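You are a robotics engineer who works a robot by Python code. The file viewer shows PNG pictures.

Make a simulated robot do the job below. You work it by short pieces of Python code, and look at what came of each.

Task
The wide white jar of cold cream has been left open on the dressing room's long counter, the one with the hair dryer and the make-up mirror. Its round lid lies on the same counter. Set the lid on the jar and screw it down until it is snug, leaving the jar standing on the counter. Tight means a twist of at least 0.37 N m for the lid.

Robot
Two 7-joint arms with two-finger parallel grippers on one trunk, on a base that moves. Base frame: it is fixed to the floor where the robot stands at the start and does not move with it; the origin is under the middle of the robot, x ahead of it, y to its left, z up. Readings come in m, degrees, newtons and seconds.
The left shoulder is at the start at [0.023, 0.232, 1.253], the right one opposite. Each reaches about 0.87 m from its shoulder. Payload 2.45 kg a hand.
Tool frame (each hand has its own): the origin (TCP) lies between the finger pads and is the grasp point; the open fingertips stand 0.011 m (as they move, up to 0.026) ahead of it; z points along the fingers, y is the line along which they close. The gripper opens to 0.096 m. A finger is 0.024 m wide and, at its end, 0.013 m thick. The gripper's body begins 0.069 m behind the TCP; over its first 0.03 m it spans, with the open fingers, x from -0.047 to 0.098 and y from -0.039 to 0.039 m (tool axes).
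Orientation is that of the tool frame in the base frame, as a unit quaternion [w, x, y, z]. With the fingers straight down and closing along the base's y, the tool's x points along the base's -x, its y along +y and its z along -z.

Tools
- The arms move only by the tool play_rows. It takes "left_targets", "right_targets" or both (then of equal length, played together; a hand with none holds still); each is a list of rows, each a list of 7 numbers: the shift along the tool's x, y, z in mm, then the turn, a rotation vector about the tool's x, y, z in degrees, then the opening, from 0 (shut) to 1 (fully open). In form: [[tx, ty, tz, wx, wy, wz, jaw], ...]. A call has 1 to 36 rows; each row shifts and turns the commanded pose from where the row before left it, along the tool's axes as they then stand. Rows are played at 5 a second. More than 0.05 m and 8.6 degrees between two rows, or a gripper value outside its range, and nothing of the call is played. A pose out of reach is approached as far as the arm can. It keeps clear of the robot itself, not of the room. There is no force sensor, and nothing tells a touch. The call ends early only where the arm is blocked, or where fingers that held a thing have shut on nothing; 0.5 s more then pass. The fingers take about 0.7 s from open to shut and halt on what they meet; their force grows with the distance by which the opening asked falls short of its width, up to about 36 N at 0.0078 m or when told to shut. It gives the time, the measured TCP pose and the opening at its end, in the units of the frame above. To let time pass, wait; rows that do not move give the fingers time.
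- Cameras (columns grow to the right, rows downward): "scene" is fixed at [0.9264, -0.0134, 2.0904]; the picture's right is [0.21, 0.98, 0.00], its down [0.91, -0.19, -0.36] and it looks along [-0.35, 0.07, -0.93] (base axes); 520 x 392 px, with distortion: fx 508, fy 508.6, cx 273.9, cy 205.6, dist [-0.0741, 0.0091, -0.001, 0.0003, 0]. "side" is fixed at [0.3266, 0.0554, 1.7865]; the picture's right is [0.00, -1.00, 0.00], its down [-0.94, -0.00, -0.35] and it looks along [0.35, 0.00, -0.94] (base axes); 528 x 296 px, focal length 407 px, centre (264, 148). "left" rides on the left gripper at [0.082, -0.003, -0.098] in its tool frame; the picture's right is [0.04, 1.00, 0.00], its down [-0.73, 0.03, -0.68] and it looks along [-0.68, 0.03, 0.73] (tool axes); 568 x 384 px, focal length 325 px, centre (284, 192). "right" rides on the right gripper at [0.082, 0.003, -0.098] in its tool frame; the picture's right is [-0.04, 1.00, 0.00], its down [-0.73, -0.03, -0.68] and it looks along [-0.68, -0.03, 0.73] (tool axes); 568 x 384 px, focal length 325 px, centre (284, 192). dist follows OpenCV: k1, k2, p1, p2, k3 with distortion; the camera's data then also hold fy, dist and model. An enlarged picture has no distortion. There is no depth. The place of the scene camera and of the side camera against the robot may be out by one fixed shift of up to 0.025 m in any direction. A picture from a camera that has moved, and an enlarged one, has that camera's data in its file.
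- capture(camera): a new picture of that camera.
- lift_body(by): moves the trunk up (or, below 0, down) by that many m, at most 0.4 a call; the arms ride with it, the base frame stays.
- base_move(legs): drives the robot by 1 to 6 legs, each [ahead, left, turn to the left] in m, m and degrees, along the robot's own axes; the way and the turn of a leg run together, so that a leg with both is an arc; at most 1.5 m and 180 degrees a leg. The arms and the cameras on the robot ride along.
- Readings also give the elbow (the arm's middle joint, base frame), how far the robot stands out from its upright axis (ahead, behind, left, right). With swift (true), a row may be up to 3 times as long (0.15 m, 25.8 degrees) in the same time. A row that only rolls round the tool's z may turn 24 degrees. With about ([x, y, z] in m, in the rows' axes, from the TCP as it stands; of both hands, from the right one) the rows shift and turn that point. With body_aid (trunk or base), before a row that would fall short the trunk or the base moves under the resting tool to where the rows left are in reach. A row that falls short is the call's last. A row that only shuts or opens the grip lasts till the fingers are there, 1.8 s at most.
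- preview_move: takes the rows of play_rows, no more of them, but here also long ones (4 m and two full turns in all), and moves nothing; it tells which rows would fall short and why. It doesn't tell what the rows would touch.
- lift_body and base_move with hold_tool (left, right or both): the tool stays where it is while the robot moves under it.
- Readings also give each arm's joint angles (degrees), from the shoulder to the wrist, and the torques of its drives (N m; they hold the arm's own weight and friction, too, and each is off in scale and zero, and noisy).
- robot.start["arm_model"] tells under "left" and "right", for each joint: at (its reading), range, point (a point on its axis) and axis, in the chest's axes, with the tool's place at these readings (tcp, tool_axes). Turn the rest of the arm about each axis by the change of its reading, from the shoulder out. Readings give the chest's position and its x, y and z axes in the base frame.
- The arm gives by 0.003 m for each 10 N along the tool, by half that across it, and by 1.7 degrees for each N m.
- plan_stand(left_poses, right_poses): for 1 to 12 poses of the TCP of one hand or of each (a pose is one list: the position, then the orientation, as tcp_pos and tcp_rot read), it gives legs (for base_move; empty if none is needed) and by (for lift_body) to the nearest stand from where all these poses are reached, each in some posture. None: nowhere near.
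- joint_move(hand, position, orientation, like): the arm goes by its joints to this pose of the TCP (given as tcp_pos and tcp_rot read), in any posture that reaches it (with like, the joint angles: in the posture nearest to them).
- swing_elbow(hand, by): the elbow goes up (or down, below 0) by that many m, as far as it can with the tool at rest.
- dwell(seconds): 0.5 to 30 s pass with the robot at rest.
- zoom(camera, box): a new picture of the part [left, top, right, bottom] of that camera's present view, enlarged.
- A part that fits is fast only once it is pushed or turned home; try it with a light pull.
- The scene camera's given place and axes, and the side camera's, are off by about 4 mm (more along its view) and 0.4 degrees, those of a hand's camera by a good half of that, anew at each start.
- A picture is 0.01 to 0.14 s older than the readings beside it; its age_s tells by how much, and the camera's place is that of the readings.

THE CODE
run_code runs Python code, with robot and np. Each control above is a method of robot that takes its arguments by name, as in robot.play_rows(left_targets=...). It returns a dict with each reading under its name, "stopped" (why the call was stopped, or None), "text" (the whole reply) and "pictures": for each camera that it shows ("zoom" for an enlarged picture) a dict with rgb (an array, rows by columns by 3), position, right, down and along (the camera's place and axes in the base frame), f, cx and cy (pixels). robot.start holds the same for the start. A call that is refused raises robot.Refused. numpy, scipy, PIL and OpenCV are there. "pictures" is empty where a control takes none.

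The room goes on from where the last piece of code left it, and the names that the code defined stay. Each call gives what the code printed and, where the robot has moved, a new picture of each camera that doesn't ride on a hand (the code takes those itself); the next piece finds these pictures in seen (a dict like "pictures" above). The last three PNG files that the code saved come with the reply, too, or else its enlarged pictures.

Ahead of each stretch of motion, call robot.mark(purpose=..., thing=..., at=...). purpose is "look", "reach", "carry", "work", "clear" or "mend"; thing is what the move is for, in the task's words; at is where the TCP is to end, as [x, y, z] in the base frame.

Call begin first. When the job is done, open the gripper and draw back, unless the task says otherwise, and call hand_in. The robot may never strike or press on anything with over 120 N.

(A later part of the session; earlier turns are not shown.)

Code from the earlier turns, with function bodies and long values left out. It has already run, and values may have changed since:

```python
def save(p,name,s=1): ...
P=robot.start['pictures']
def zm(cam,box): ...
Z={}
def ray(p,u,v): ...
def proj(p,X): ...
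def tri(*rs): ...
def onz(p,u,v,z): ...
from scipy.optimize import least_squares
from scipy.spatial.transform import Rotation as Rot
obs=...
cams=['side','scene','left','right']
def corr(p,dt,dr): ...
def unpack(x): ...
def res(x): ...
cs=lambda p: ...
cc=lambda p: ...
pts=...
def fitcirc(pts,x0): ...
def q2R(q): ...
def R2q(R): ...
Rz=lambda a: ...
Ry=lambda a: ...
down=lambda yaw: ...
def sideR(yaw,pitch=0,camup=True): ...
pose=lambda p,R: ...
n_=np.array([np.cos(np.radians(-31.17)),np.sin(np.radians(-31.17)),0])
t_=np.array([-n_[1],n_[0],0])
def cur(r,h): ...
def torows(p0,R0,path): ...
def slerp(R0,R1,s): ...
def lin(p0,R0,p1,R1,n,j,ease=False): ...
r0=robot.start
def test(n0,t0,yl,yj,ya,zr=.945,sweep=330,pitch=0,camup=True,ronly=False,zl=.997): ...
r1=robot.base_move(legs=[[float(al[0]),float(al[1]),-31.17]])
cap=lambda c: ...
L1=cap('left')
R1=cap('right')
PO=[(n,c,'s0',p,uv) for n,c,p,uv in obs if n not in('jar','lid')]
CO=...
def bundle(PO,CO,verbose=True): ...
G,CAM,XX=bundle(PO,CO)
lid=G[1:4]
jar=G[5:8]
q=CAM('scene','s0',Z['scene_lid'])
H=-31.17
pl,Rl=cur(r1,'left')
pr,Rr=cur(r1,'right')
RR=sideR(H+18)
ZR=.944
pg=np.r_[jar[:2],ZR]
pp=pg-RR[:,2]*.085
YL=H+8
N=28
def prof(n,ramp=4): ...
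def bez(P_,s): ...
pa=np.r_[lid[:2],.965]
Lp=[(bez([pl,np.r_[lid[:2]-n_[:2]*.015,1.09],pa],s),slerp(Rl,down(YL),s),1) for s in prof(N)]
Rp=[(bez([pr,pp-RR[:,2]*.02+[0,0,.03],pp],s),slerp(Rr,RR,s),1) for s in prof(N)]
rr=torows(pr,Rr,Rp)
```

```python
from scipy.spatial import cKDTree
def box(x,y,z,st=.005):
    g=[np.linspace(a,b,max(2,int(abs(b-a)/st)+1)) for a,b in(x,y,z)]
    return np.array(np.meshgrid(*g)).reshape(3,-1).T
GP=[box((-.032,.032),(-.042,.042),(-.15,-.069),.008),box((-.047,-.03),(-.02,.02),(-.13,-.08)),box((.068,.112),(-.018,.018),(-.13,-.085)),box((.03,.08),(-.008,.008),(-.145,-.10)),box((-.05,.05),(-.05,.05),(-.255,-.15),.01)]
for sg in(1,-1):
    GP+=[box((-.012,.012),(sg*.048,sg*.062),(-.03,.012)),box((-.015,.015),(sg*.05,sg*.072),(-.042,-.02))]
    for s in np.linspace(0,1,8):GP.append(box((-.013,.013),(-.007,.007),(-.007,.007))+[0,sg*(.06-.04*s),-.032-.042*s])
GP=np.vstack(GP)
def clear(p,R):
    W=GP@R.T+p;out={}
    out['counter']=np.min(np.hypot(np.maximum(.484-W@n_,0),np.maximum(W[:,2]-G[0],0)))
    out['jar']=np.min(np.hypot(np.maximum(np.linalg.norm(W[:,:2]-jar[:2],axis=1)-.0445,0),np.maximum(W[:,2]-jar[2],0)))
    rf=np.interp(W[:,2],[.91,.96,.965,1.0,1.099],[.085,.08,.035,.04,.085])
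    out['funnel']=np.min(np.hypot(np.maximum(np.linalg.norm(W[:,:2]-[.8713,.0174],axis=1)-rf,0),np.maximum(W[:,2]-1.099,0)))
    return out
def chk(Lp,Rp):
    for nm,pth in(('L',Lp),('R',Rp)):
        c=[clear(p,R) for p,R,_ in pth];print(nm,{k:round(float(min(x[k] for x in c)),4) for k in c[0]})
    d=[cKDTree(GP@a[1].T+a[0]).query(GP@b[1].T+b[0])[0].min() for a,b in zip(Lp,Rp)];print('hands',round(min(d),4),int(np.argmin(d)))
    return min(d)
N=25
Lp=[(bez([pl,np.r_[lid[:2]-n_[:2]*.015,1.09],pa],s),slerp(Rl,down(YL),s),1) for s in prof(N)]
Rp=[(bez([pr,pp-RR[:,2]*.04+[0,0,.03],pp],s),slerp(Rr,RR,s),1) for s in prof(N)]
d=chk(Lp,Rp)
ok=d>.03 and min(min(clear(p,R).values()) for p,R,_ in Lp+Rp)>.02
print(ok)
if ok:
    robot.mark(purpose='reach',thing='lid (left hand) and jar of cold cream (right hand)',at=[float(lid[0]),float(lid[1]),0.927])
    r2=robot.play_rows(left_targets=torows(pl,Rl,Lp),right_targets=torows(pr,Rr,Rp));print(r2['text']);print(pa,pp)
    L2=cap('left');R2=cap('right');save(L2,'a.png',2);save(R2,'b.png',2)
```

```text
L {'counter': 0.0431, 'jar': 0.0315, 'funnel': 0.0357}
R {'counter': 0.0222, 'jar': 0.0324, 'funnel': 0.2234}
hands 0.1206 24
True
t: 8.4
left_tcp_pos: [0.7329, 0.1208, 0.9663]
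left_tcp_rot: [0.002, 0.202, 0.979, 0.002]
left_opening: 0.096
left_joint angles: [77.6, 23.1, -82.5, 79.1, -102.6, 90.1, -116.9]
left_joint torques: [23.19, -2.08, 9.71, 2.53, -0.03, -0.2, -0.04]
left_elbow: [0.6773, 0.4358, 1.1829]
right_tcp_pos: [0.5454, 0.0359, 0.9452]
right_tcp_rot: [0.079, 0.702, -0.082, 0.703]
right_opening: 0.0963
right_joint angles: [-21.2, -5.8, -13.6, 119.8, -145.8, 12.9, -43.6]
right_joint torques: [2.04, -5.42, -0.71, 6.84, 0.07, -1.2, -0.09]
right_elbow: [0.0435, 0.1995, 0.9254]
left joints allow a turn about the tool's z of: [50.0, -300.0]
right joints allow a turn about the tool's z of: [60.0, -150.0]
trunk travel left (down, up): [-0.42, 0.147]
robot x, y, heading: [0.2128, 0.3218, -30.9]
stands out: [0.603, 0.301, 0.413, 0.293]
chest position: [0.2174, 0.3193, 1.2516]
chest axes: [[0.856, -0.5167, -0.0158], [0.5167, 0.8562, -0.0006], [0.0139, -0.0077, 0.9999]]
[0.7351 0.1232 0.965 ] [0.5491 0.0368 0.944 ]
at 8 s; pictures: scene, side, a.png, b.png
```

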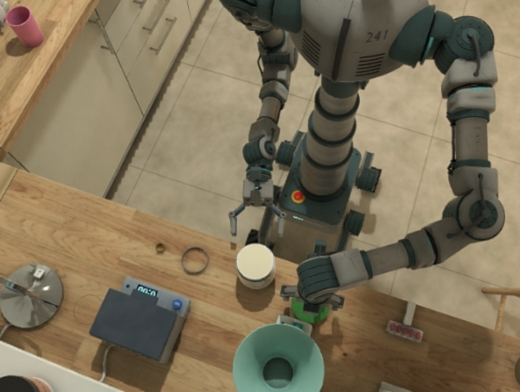

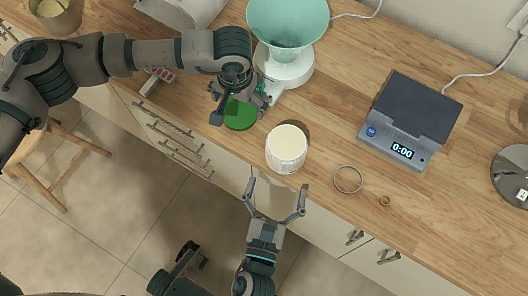

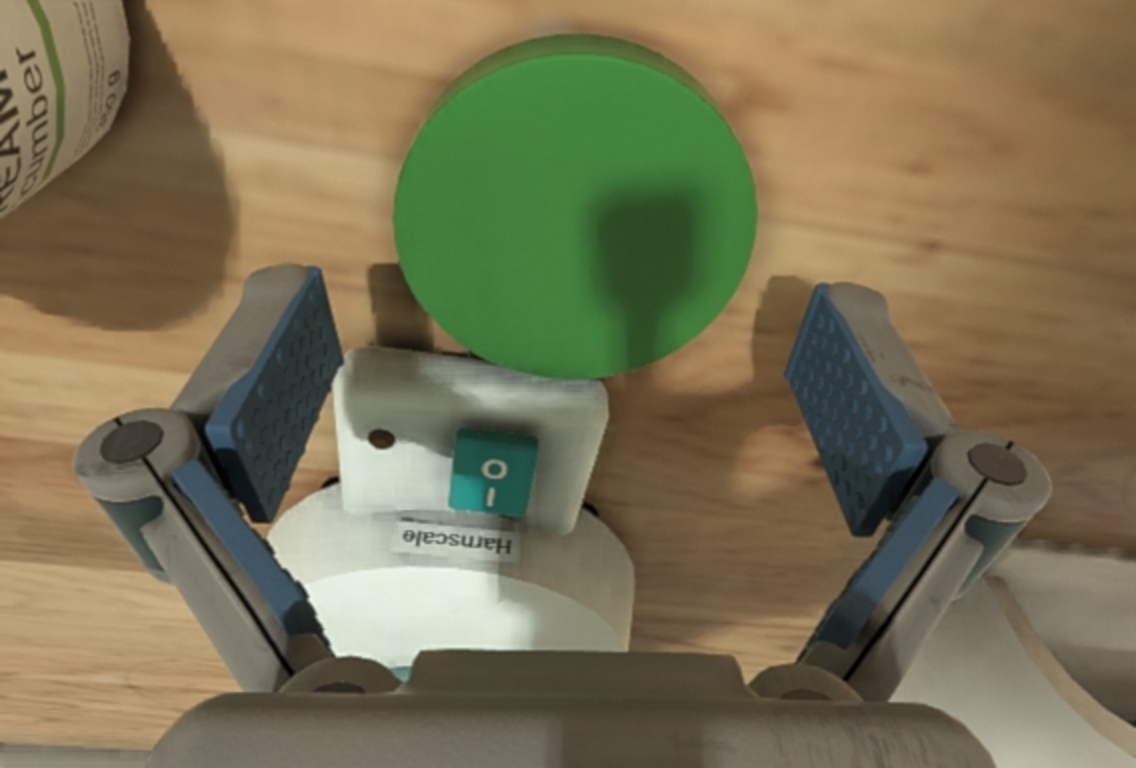

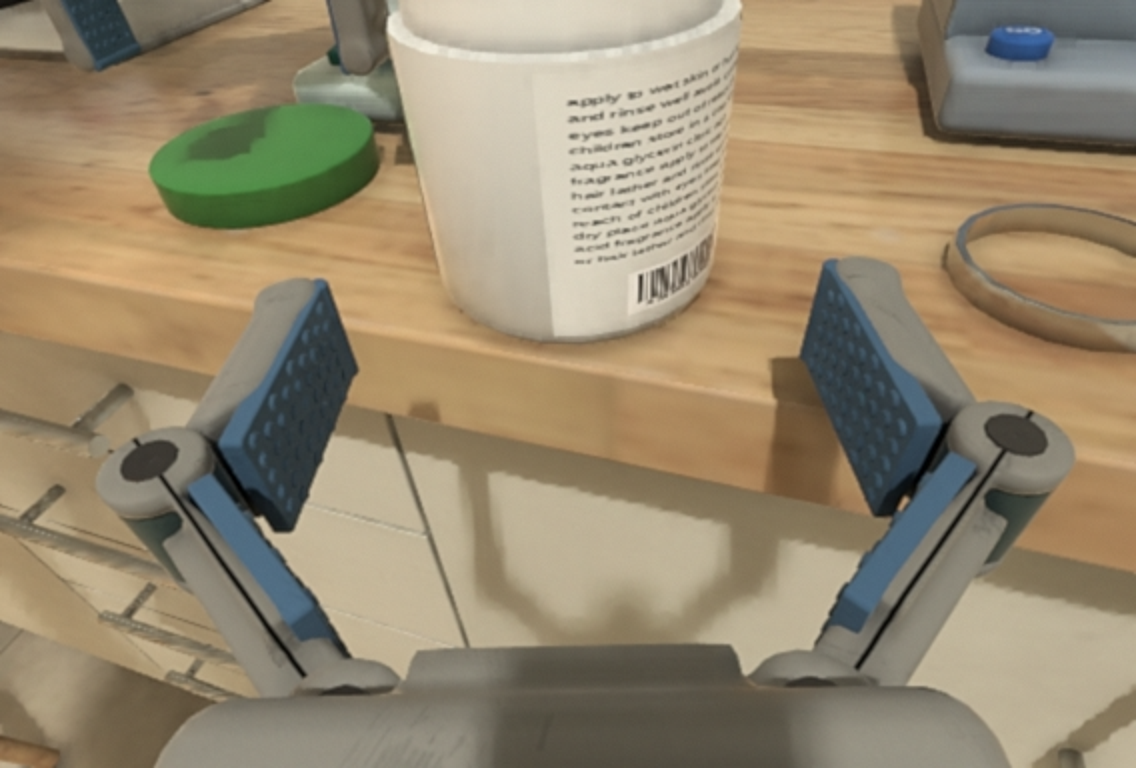

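```python
rc=robot.capture(camera='left');print(rc['text']);L2=rc['pictures']['left']
R2=cap('right')
def totool(p,r,h):
    t,R=cur(r,h);q=dict(p);q['position']=R.T@(p['position']-t)
    for a in('right','down','along'):q[a]=R.T@p[a]
    return q
rr_=rc if 'left_tcp_pos' in rc else r2
for h,p,prs in(('left',L2,[((320,268),(816,286)),((343,361),(785,375)),((272,520),(852,533))]),('right',R2,[((327,281),(824,262)),((358,371),(800,355)),((293,529),(872,514))])):
    q=totool(p,rr_,h);print(h,q['position'],q['right'],q['along'])
    for a,b in prs:
        out=[]
        for uv,y in((a,-.048),(b,.048)):
            o,d=ray(q,uv[0]/2,uv[1]/2);out.append(o+d*(y-o[1])/d[1])
        print(out)
Z['l2']=zm('left',[150,5,430,195]);Z['r2']=zm('right',[150,0,420,182]);Z['r2l']=zm('right',[60,30,210,130])
save(Z['l2'],'a.png',2);save(Z['r2'],'b.png',2);save(Z['r2l'],'c.png',2)
```

```text
taken
left [ 0.0809 -0.0029 -0.0979] [ 0.0395  0.9992 -0.0019] [-0.6777  0.0283  0.7348]
[array([ 0.0101, -0.048 ,  0.01  ]), array([0.0115, 0.048 , 0.0073])]
[array([-0.0132, -0.048 ,  0.0096]), array([-0.0114,  0.048 ,  0.007 ])]
[array([-0.01  , -0.048 , -0.0343]), array([-0.0088,  0.048 , -0.0353])]
right [ 0.084   0.0032 -0.0969] [-0.0412  0.9992 -0.0022] [-0.6792 -0.0264  0.7335]
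[array([ 0.0124, -0.048 ,  0.0131]), array([0.017 , 0.048 , 0.0064])]
[array([-0.0116, -0.048 ,  0.0129]), array([-0.0054,  0.048 ,  0.0062])]
[array([-0.0086, -0.048 , -0.0315]), array([-0.0032,  0.048 , -0.0354])]
at 8 s; pictures: a.png, b.png, c.png
```

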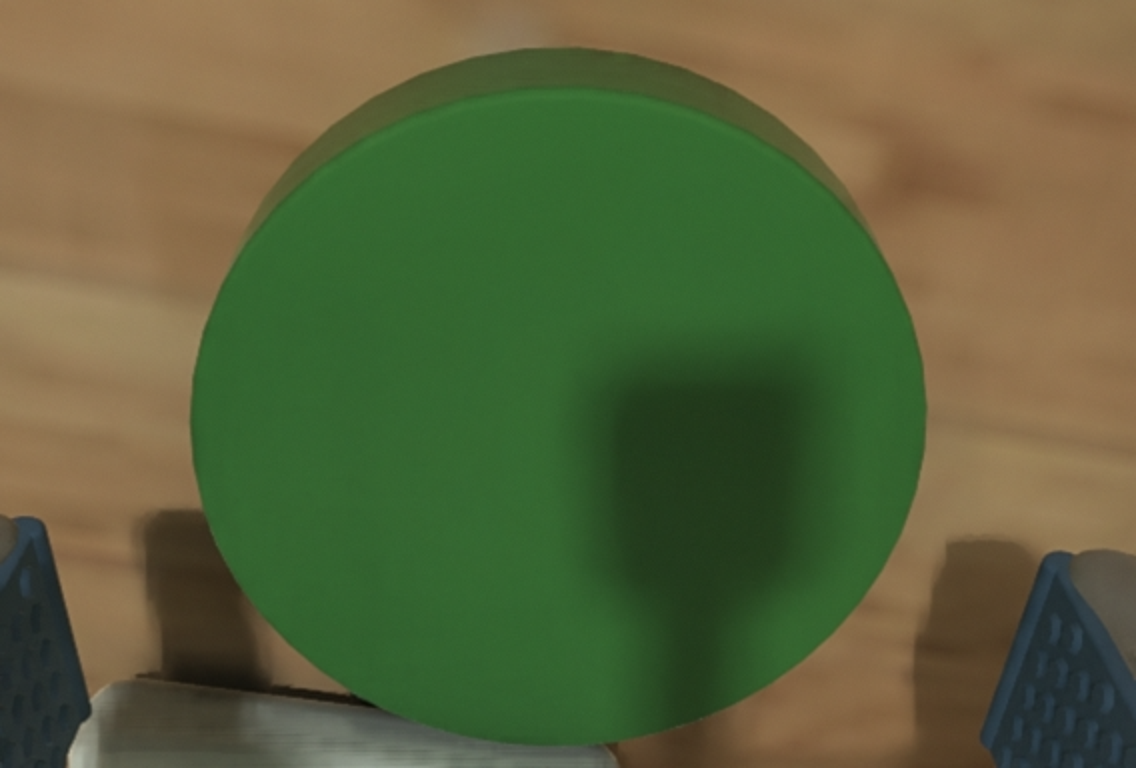

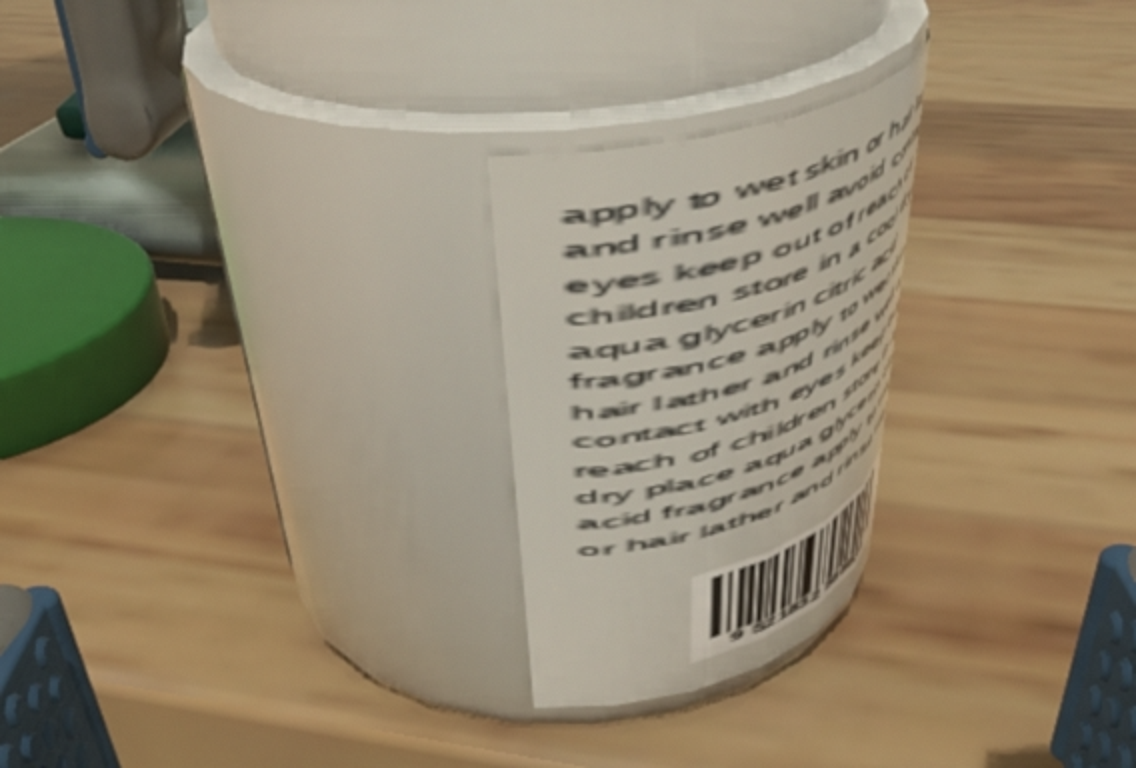

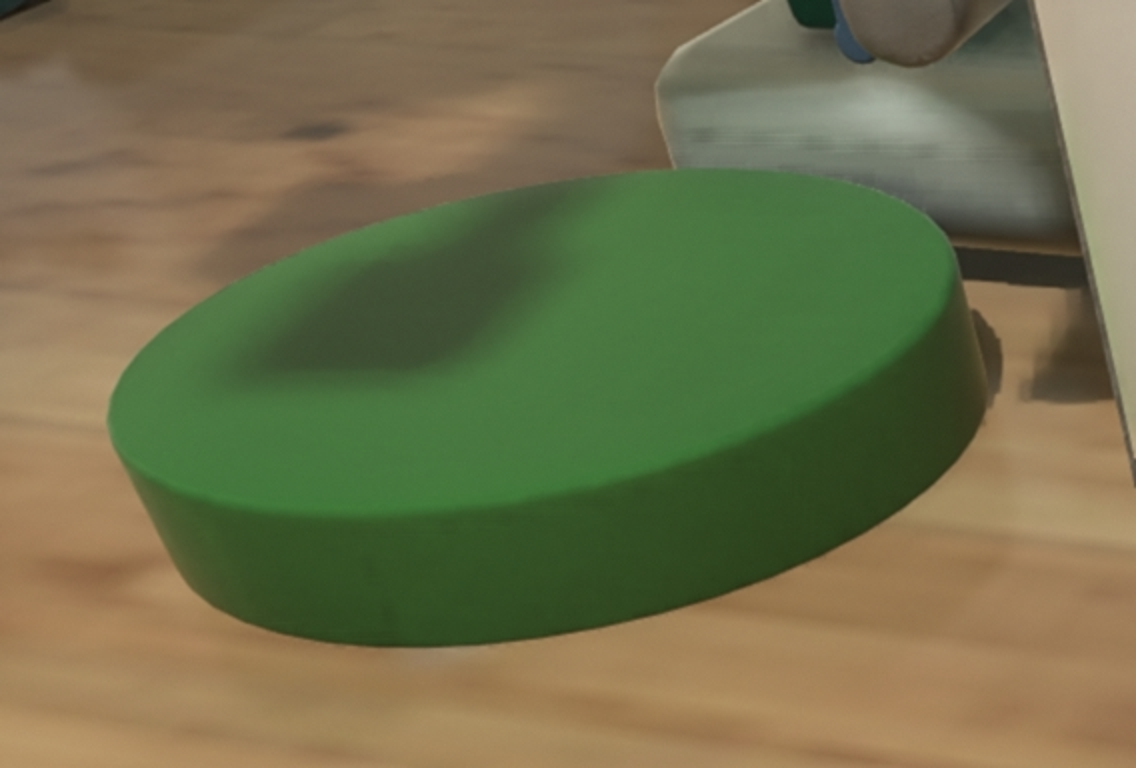

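```python
for h in('left','right'):
    for p,r in((P[h],r0),({'left':L1,'right':R1}[h],r1),({'left':L2,'right':R2}[h],r2)):
        q=totool(p,r,h);print(h,q['position'],q['right'],q['along'])
def avgcam(l):
    q=dict(l[0]);q['position']=np.mean([a['position'] for a in l],0)
    B=Rot.from_matrix([np.c_[a['right'],a['down'],a['along']] for a in l]).mean().as_matrix();q['right'],q['down'],q['along']=B.T
    return q
TC={'left':avgcam([totool(P['left'],r0,'left'),totool(L2,r2,'left')]),'right':avgcam([totool(P['right'],r0,'right'),totool(R2,r2,'right')])}
FO={'left':[((320,268),(816,286)),((343,361),(785,375)),((132,442),(996,464)),((272,520),(852,533))],'right':[((327,281),(824,262)),((358,371),(800,355)),((149,461),(1016,434)),((293,529),(872,514))]}
PO2=PO+[('O','left','s2',L2,(494,469)),('k2','left','s2',L2,(931,246)),('go','right','s2',R2,(1022,31)),('spot','right','s2',R2,(885,235)),('knot','right','s2',Z['r2l'],(316,131)),
('w1','left','s2',Z['l2'],(513,33)),('w1','right','s2',Z['r2l'],(450,655))]
CO2=CO+[('lidtop','left','s2',Z['l2'],[(190,420),(927,410),(560,746),(570,87),(300,663),(800,669)]),('lidbot','left','s2',Z['l2'],[(565,46)]),
('lidtop','right','s2',Z['r2l'],[(108,415),(720,168),(350,518),(400,214),(700,453)]),('lidbot','right','s2',Z['r2l'],[(410,647),(750,583)]),
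('jarbot','right','s2',Z['r2'],[(570,724),(780,668),(400,692)]),('sh','right','s2',Z['r2'],[(500,132),(183,62),(300,118),(780,95)]),('sh','side','s0',Z['side_jar'],[(308,265),(689,265),(505,442)]),('sh','scene','s0',Z['scene_jar'],[(281,360),(746,360)]),('sh','right','s1',Z['r1j'],[(340,329),(107,510)]),
('nb','right','s2',Z['r2'],[(500,113)])]
def bundle(PO,CO,verbose=True):
    names=sorted({o[0] for o in PO});views=sorted({(o[1],o[2]) for o in PO+CO if o[1] in('left','right')})
    X0=np.array([tri(*[ray(o[3],o[4][0]/2,o[4][1]/2) for o in PO if o[0]==n])[0] for n in names])
    sig=np.r_[[.015]*3,[.003]*3,[np.radians(.3)]*3,[.003]*3,[np.radians(.3)]*3,[.0015]*3,[np.radians(.2)]*3,[.0015]*3,[np.radians(.2)]*3,[.002,.002,np.radians(.2)],np.tile([.0005]*3+[np.radians(.12)]*3,len(views))]
    N=len(sig)
    def cam(x,c,v,p):
        i=cams.index(c);dt=x[3+6*i:6+6*i];dr=x[6+6*i:9+6*i]
        if i<2:return corr(p,dt+x[:3],dr)
        B=np.c_[p['right'],p['down'],p['along']];dt=B@dt;dr=B@dr
        if (c,v) in views:
            k=30+6*views.index((c,v));dt=dt+x[k:k+3];dr=dr+x[k+3:k+6]
        if v=='s0':
            w=np.array([0,0,x[29]]);dt=dt+[x[27],x[28],0]+np.cross(w,p['position']);dr=dr+w
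        return corr(p,dt,dr)
    G0=np.array([.909,.733,.123,.923,.0445,.63,.018,.995,.0405,.045,.983,.044,.983,.0115,.01,.015,.06,-.03,-.01,-.035]);M=len(G0)
    def res(x):
        r=list(x[:N]/sig);g=x[N:N+M];X=x[N+M:].reshape(-1,3)
        circ={'lidtop':(g[1],g[2],g[3],g[4]),'lidbot':(g[1],g[2],g[0],g[4]),'rim':(g[5],g[6],g[7],g[8]),'jarbot':(g[5],g[6],g[0],g[9]),'sh':(g[5],g[6],g[10],g[11]),'nb':(g[5],g[6],g[12],g[8])}
        F=[(g[13],.048,g[14]),(-g[13],.048,g[14]),(g[15],g[16],g[17]),(g[18],.048,g[19])];r.append((g[14]-.0103)/.0007);r.append((g[15]-.015)/.003)
        for h in FO:
            q=cam(x,h,'tool',TC[h])
            for f,pr_ in zip(F,FO[h]):
                for sg,uv in zip((-1,1),pr_):
                    o,d=ray(q,uv[0]/2,uv[1]/2);r+=list(np.cross(np.array([f[0],sg*f[1],f[2]])-o,d)/.0005)
        for n,c,v,p,uv in PO:
            o,d=ray(cam(x,c,v,p),uv[0]/2,uv[1]/2);r+=list(np.cross(X[names.index(n)]-o,d)/0.0005)
        for n in names:
            if n in('knot','k2','spot') or n.startswith('w'):r.append((X[names.index(n)][2]-g[0])/.0002)
        for n,c,v,p,l in CO:
            q=cam(x,c,v,p);a=circ[n]
            for u,vv in l:r.append((np.linalg.norm(onz(q,u/2,vv/2,a[2])[:2]-a[:2])-a[3])/.0004)
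        return np.array(r)
    s=least_squares(res,np.r_[np.zeros(N),G0,X0.ravel()],x_scale=1e-3,max_nfev=8)
    sd=np.sqrt(np.diag(np.linalg.inv(s.jac.T@s.jac)))
    if verbose:
        print('cost',s.cost,len(s.fun));print('zc,lid xyz r,jar xyz r,rb,sh z r,nb z,fingers',s.x[N:N+M],'\n sd',sd[N:N+M]);print('odo',s.x[27:30])
        for i,c in enumerate(cams):print(c,s.x[3+6*i:6+6*i],np.degrees(s.x[6+6*i:9+6*i]))
        for i,v in enumerate(views):print(v,s.x[30+6*i:33+6*i],np.degrees(s.x[33+6*i:36+6*i]))
    return s.x[N:N+M],(lambda c,v,p:cam(s.x,c,v,p)),dict(zip(names,s.x[N+M:].reshape(-1,3)))
G,CAM,XX=bundle(PO2,CO2)
lid=G[1:4];jar=G[5:8]
t,R=cur(r2,'left');print('lid in left tool',R.T@(lid-t))
t,R=cur(r2,'right');print('jar in right tool',R.T@(np.r_[jar[:2],t[2]]-t))
```

```text
left [ 0.0816 -0.0025 -0.0975] [0.0401 0.9993 0.0017] [-0.6802  0.0261  0.7326]
left [ 0.0803 -0.0034 -0.0968] [0.04   0.9993 0.0015] [-0.6789  0.0261  0.7338]
left [ 0.0809 -0.0029 -0.0979] [ 0.0395  0.9992 -0.0019] [-0.6777  0.0283  0.7348]
right [ 0.0831  0.0032 -0.0986] [-0.0399  0.9992 -0.0011] [-0.6794 -0.0263  0.7333]
right [ 0.0826  0.0045 -0.0983] [-0.0407  0.9992  0.0011] [-0.6762 -0.0283  0.7362]
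right [ 0.084   0.0032 -0.0969] [-0.0412  0.9992 -0.0022] [-0.6792 -0.0264  0.7335]
cost 36.29385384501354 346
zc,lid xyz r,jar xyz r,rb,sh z r,nb z,fingers [ 0.9094  0.7353  0.1221  0.9237  0.0439  0.6322  0.0166  0.9964  0.0399
  0.0425  0.9852  0.044   0.9856  0.0117  0.0099  0.0148  0.0591 -0.0377
 -0.0084 -0.0335] 
 sd [0.0006 0.0006 0.0005 0.0006 0.0001 0.0005 0.0004 0.0006 0.0001 0.0002
 0.0006 0.0002 0.0006 0.0002 0.0004 0.0028 0.0025 0.0025 0.0006 0.0006]
odo [ 0.0007  0.0001 -0.0002]
side [ 0.0008 -0.0006 -0.0003] [-0.0674 -0.093   0.1318]
scene [-0.0008  0.0009 -0.0003] [0.1575 0.4443 0.0705]
left [-0.0008 -0.0013  0.0006] [ 0.0457  0.1378 -0.0195]
right [-0.001   0.0002  0.0019] [-0.4317 -0.168   0.196 ]
('left', 's0') [ 0.0001  0.0001 -0.    ] [ 0.0263 -0.0118  0.0337]
('left', 's1') [-0.     -0.     -0.0001] [ 0.0276  0.002  -0.0278]
('left', 's2') [ 0.0001 -0.0001 -0.0001] [0.001  0.003  0.0287]
('right', 's0') [-0.     -0.0001  0.0001] [-0.0011 -0.0005 -0.0185]
('right', 's1') [-0.      0.     -0.0001] [ 0.0034 -0.0457 -0.0294]
('right', 's2') [-0.0001  0.0001  0.0002] [0.0784 0.0909 0.0193]
lid in left tool [-0.0015  0.0019  0.0427]
jar in right tool [-0.0001 -0.0008  0.0889]
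at 8 s; pictures: none, as the robot has not moved
```

```python
pl,Rl=cur(r2,'left');pr,Rr=cur(r2,'right')
pgl=np.r_[lid[:2],G[0]+.018];pg=np.r_[jar[:2],ZR]
Lp=[(pl+(pgl-pl)*[min(1,2*s),min(1,2*s),s],slerp(Rl,down(YL),min(1,2*s)),1) for s in prof(8,3)]
Rp=[(pr+(pg-pr)*s,slerp(Rr,RR,min(1,2*s)),1) for s in prof(8,3)]
chk(Lp,Rp)
print('screw sweep')
chk([(np.r_[jar[:2],G[10]+.018],down(a),1) for a in range(0,360,10)],[(pg,RR,1)]*36)
print(robot.preview_move(left_targets=torows(pl,Rl,Lp),right_targets=torows(pr,Rr,Rp))['text'])
Z['side_rh']=zm('side',[215,160,325,290]);save(Z['side_rh'],'a.png',2)
Z['scene_rh']=zm('scene',[200,140,360,330]);save(Z['scene_rh'],'b.png',2)
```

```text
L {'counter': 0.006, 'jar': 0.0288, 'funnel': 0.0313}
R {'counter': 0.0051, 'jar': 0.0034, 'funnel': 0.1379}
hands 0.0373 7
screw sweep
L {'counter': 0.0817, 'jar': 0.0035, 'funnel': 0.0409}
R {'counter': 0.0051, 'jar': 0.0035, 'funnel': 0.1379}
hands 0.0115 9
every row is in reach
at 8 s; pictures: scene, side, a.png, b.png
```

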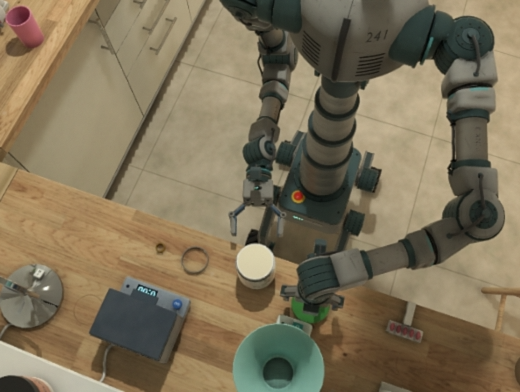

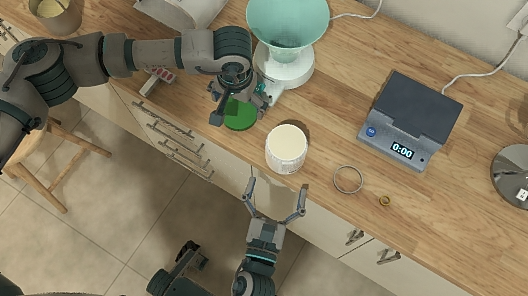

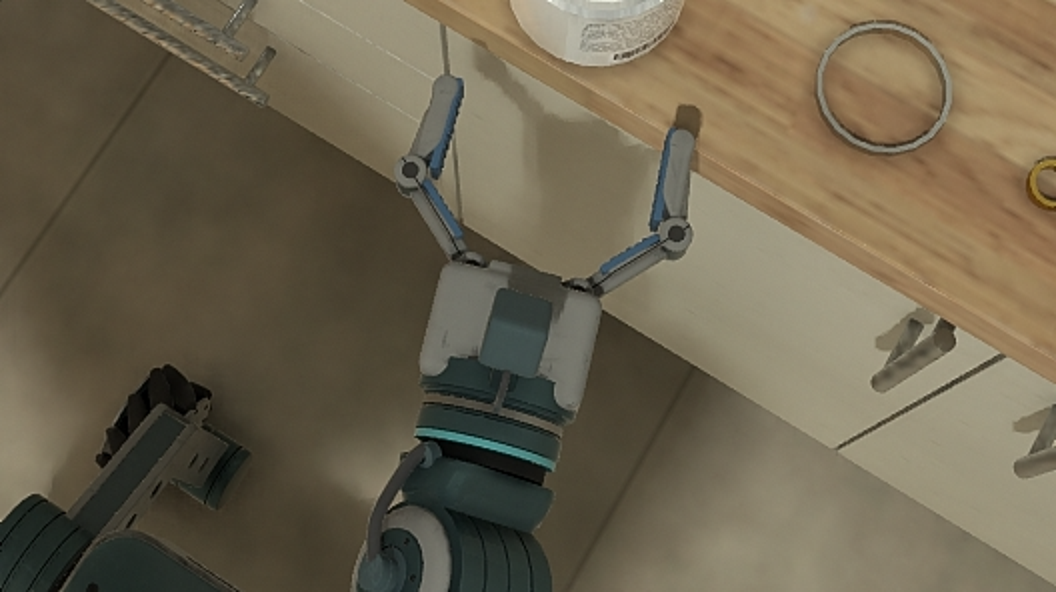

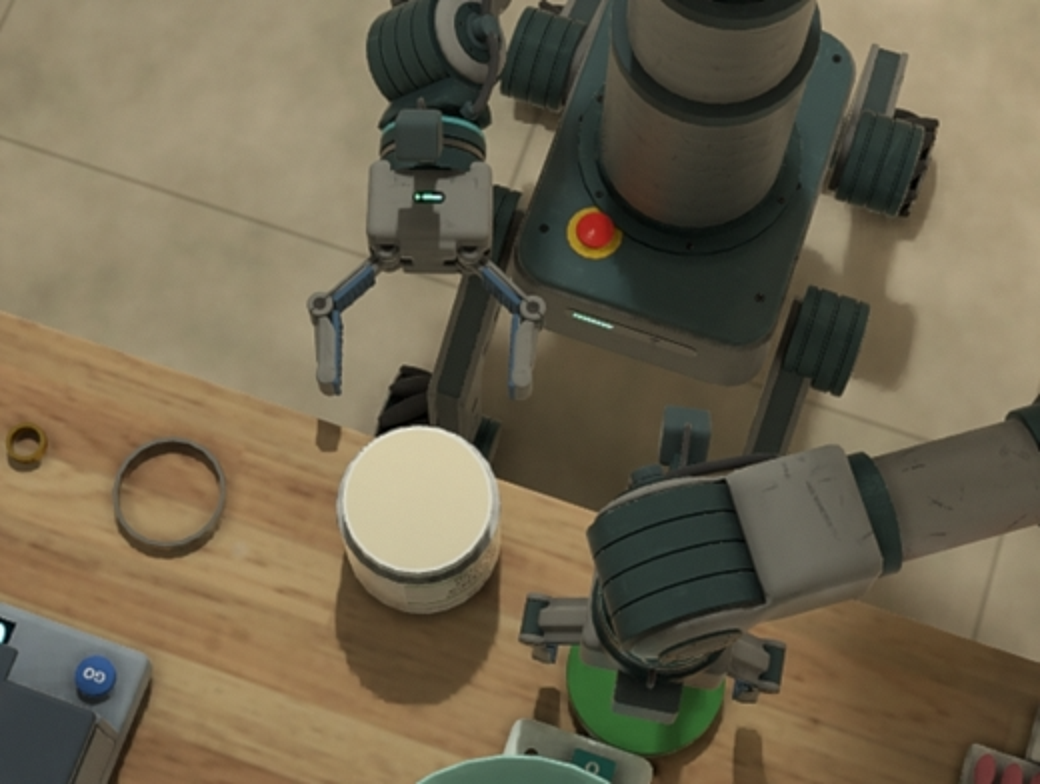

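```python
ZR=.946;pg=np.r_[jar[:2],ZR]
Rp=[(pr+(pg-pr)*s,slerp(Rr,RR,min(1,2*s)),1) for s in prof(8,3)]
robot.mark(purpose='reach',thing='lid (left hand) and jar of cold cream (right hand)',at=[float(x) for x in pgl])
r3=robot.play_rows(left_targets=torows(pl,Rl,Lp),right_targets=torows(pr,Rr,Rp));print(r3['text']);print(pgl,pg)
CL=(pgl,down(YL));CR=(pg,RR)
L3=cap('left');R3=cap('right');save(L3,'a.png',2);save(R3,'b.png',2)
```

```text
t: 10.4
left_tcp_pos: [0.734, 0.1238, 0.9273]
left_tcp_rot: [-0.001, 0.197, 0.98, -0.002]
left_opening: 0.096
left_joint angles: [74.5, 23.0, -83.9, 77.5, -104.6, 86.2, -117.6]
left_joint torques: [22.82, -2.08, 8.93, 3.1, -0.1, -0.17, 0.03]
left_elbow: [0.6765, 0.4373, 1.1637]
right_tcp_pos: [0.6311, 0.0169, 0.9461]
right_tcp_rot: [0.083, 0.702, -0.079, 0.703]
right_opening: 0.0963
right_joint angles: [-7.4, -12.1, -11.3, 106.9, -147.7, 15.1, -45.1]
right_joint torques: [5.58, -8.52, -1.1, 6.8, 0.06, -1.16, -0.06]
right_elbow: [0.1357, 0.1889, 0.9175]
left joints allow a turn about the tool's z of: [50.0, -310.0]
right joints allow a turn about the tool's z of: [20.0, -140.0]
trunk travel left (down, up): [-0.42, 0.147]
robot x, y, heading: [0.2129, 0.3218, -30.9]
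stands out: [0.603, 0.301, 0.412, 0.297]
chest position: [0.2169, 0.3192, 1.2522]
chest axes: [[0.856, -0.5167, -0.0164], [0.5167, 0.8562, -0.0009], [0.0145, -0.0077, 0.9999]]
[0.7353 0.1221 0.9274] [0.6322 0.0166 0.946 ]
at 10 s; pictures: scene, side, a.png, b.png
```

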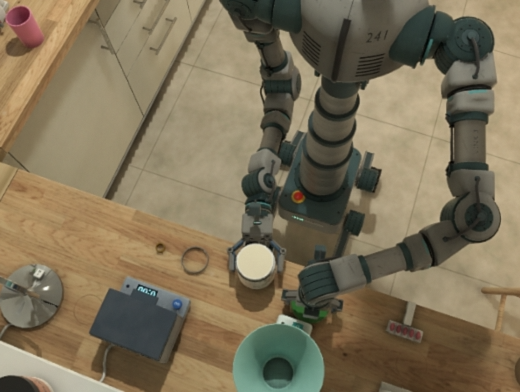

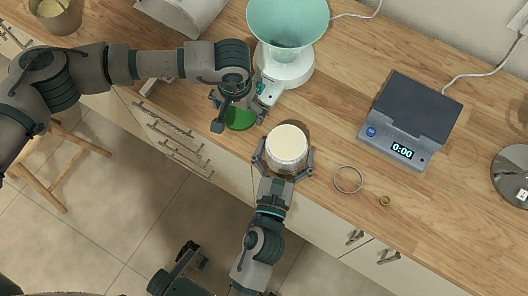

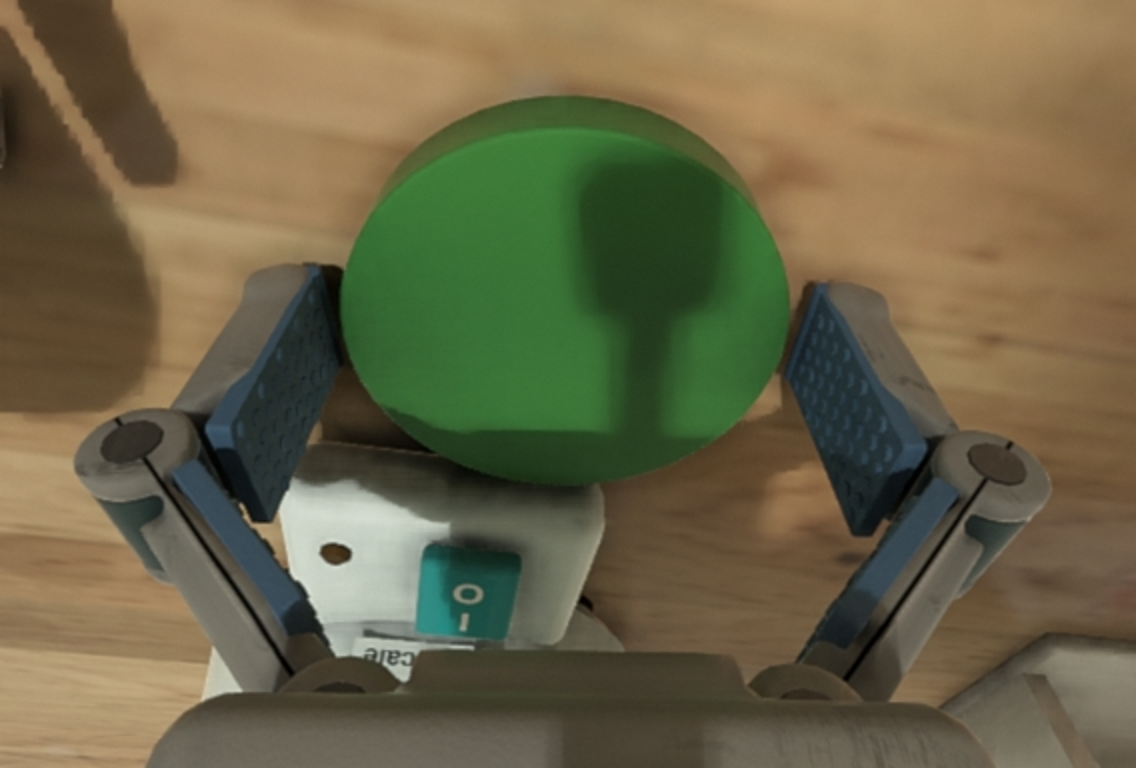

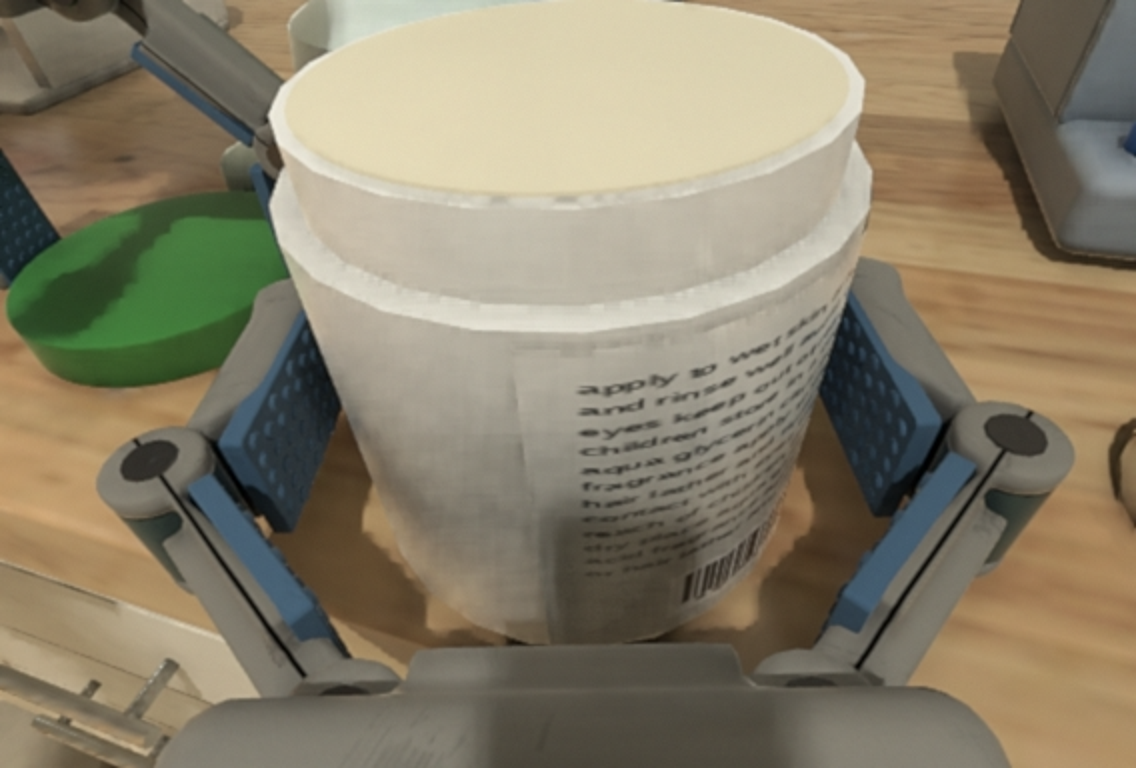

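```python
TL=CAM('left','tool',TC['left']);TR=CAM('right','tool',TC['right'])
def withK(T,p):
    q=dict(T);q.update(f=p['f'],cx=p['cx'],cy=p['cy'],rgb=p['rgb']);return q
def fitR(p,l,r,x0,s=2):
    f=lambda x:[np.linalg.norm(onz(p,u/s,v/s,x[2])[:2]-x[:2])-r for u,v in l]
    o=least_squares(f,x0);return o.x,np.std(o.fun)
c,e=fitR(TL,[(340,300),(790,310),(570,486),(570,127)],.0439,[0,0,.004]);print('lid top in tool',c,e)
if abs(c[0])<.003 and abs(c[1])<.002 and .002<c[2]<.006:
    robot.mark(purpose='reach',thing='lid (left hand) and jar of cold cream (right hand)',at=[float(x) for x in pgl])
    r4=robot.play_rows(left_targets=[[0,0,0,0,0,0,.89],[0,0,0,0,0,0,.8]],right_targets=[[0,0,0,0,0,0,.89],[0,0,0,0,0,0,.8]]);print(r4['text'])
    L4=cap('left');R4=cap('right');save(L4,'a.png',2);save(R4,'b.png',2)
```

```text
lid top in tool [-0.0011 -0.0005  0.0039] 0.0001122459380159674
t: 11.4
left_tcp_pos: [0.7336, 0.1236, 0.9277]
left_tcp_rot: [-0.002, 0.197, 0.98, -0.002]
left_opening: 0.0876
left_joint angles: [74.5, 23.0, -83.8, 77.4, -104.5, 86.2, -117.7]
left_joint torques: [22.92, -2.83, 8.29, 2.39, -0.13, -0.16, 0.01]
left_elbow: [0.6765, 0.4373, 1.1637]
right_tcp_pos: [0.6313, 0.0164, 0.9462]
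right_tcp_rot: [0.082, 0.703, -0.08, 0.702]
right_opening: 0.0867
right_joint angles: [-7.3, -12.3, -11.2, 106.9, -147.8, 15.3, -45.2]
right_joint torques: [4.92, -8.12, -1.67, 6.21, 0.02, -0.67, -0.1]
right_elbow: [0.1349, 0.1853, 0.9193]
left joints allow a turn about the tool's z of: [50.0, -310.0]
right joints allow a turn about the tool's z of: [20.0, -140.0]
trunk travel left (down, up): [-0.42, 0.147]
robot x, y, heading: [0.2129, 0.3218, -30.9]
stands out: [0.604, 0.301, 0.412, 0.298]
chest position: [0.2165, 0.3191, 1.2522]
chest axes: [[0.856, -0.5167, -0.0162], [0.5168, 0.8561, -0.0007], [0.0142, -0.0078, 0.9999]]
at 11 s; pictures: scene, side, a.png, b.png
```

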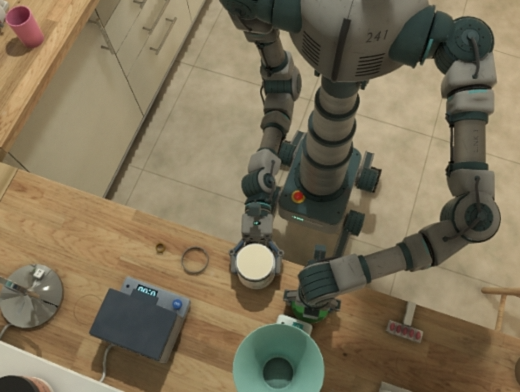

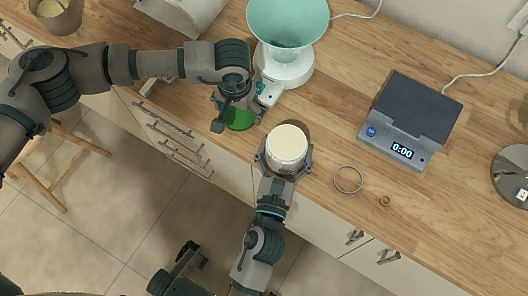

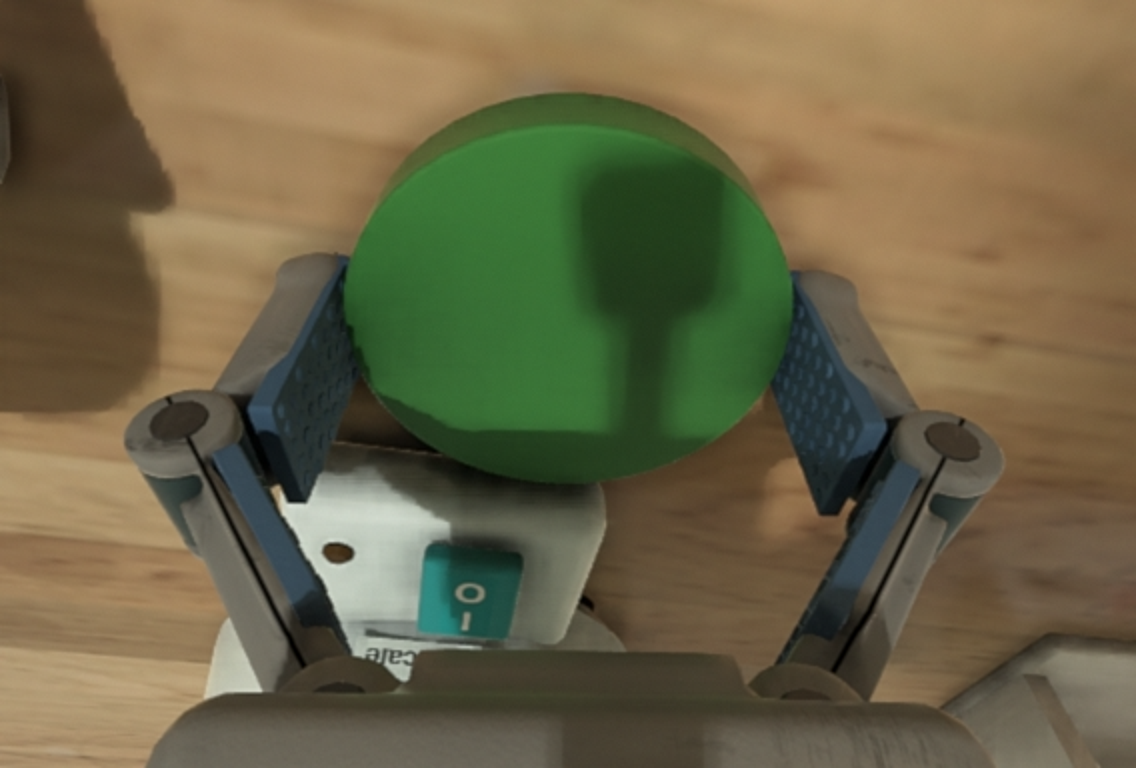

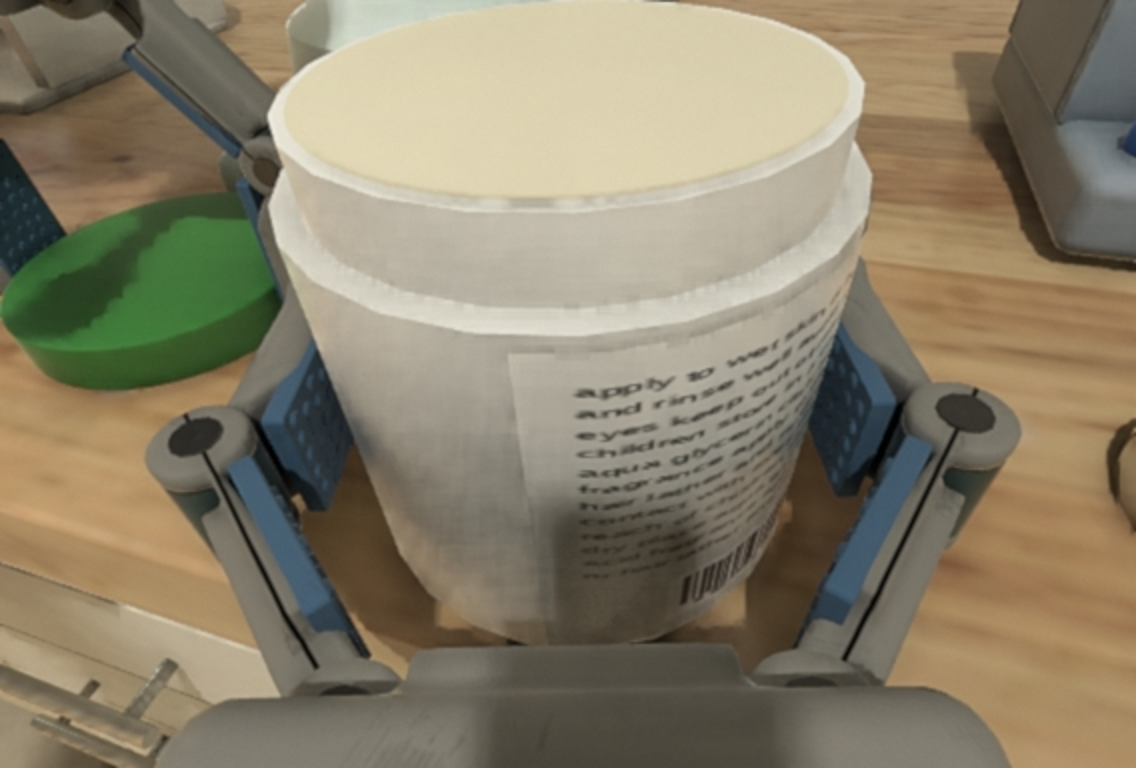

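```python
from scipy.interpolate import PchipInterpolator
def carry(yend,N=36):
    p0=CL[0];p1=np.r_[jar[:2],1.021]
    k=np.arange(1,N+1)
    z=PchipInterpolator([0,2,6,11,18,28,N],[p0[2],p0[2]+.012,p0[2]+.07,1.04,1.05,1.04,p1[2]])(k)
    s=PchipInterpolator([0,5,10,16,24,N],[0,0,.14,.65,1,1])(k)
    b=PchipInterpolator([0,4,10,22,N],[0,.006,.008,0,0])(k)
    v=np.ones(N);v[:2]=[.2,.6];v[-1]=.7;a=np.cumsum(v)/v.sum()
    return [(np.r_[(p0+(p1-p0)*s[i]-n_*b[i])[:2],z[i]],down(YL+(H+yend-YL)*a[i]),.8) for i in range(N)]
for ye in(285,290,295,300):
    Lp=carry(ye);rows=torows(*CL,Lp);print(ye,np.abs(np.array(rows)[:,5]).max(),robot.preview_move(left_targets=rows)['text'])
Lp=carry(295);chk(Lp[3:],[(pg,RR,1)]*33)
print('lid-jar',min(np.hypot(max(np.linalg.norm(p[:2]-jar[:2])-.088,0),max(p[2]-.018-jar[2],0)) for p,_,_ in Lp))
```

```text
285 8.028985507246457 every row is in reach
290 8.173913043478311 every row is in reach
295 8.318840579710216 every row is in reach
300 8.463768115942084 every row is in reach
L {'counter': 0.0456, 'jar': 0.0131, 'funnel': 0.0292}
R {'counter': 0.0063, 'jar': 0.0035, 'funnel': 0.1381}
hands 0.0118 32
lid-jar 0.006597556870122534
at 11 s; pictures: scene, side
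```

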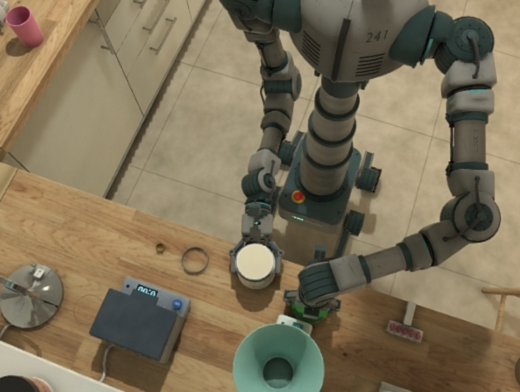

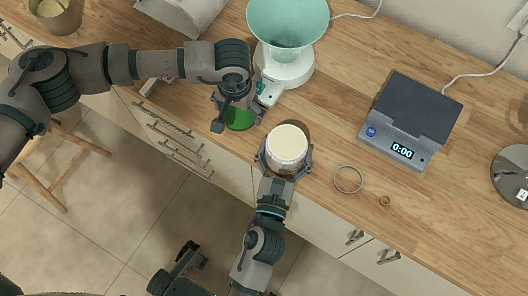

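```python
Lp=carry(297)
robot.mark(purpose='carry',thing='lid onto the jar of cold cream',at=[float(jar[0]),float(jar[1]),1.007])
r5=robot.play_rows(left_targets=torows(*CL,Lp));print(r5['text']);CL=Lp[-1][:2];print(CL[0])
L5=cap('left');R5=cap('right');save(L5,'a.png',2);save(R5,'b.png',2)
Z['r5']=zm('right',[110,0,460,236]);save(Z['r5'],'c.png',2)
```

```text
t: 19.1
left_tcp_pos: [0.6323, 0.0152, 1.02]
left_tcp_rot: [-0.001, 0.731, 0.682, 0.0]
left_opening: 0.0876
left_joint angles: [62.9, -3.6, -49.8, 73.0, -133.4, 115.4, 173.0]
left_joint torques: [21.85, -5.94, 6.24, 5.8, 0.03, -0.3, -0.04]
left_elbow: [0.591, 0.3107, 1.1098]
right_tcp_pos: [0.6331, 0.0152, 0.9459]
right_tcp_rot: [0.081, 0.703, -0.08, 0.702]
right_opening: 0.0867
right_joint angles: [-7.2, -12.2, -11.2, 106.6, -147.7, 15.1, -45.2]
right_joint torques: [4.1, -6.97, -1.12, 5.74, 0.08, -0.8, 0.0]
right_elbow: [0.1338, 0.1855, 0.9189]
left joints allow a turn about the tool's z of: [350.0, 0.0]
trunk travel left (down, up): [-0.42, 0.147]
robot x, y, heading: [0.2129, 0.3218, -30.9]
stands out: [0.581, 0.3, 0.297, 0.299]
chest position: [0.2162, 0.3193, 1.252]
chest axes: [[0.8561, -0.5166, -0.0157], [0.5166, 0.8562, 0.0001], [0.0134, -0.0082, 0.9999]]
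[0.6322 0.0166 1.021 ]
at 19 s; pictures: scene, side, a.png, b.png, c.png
```

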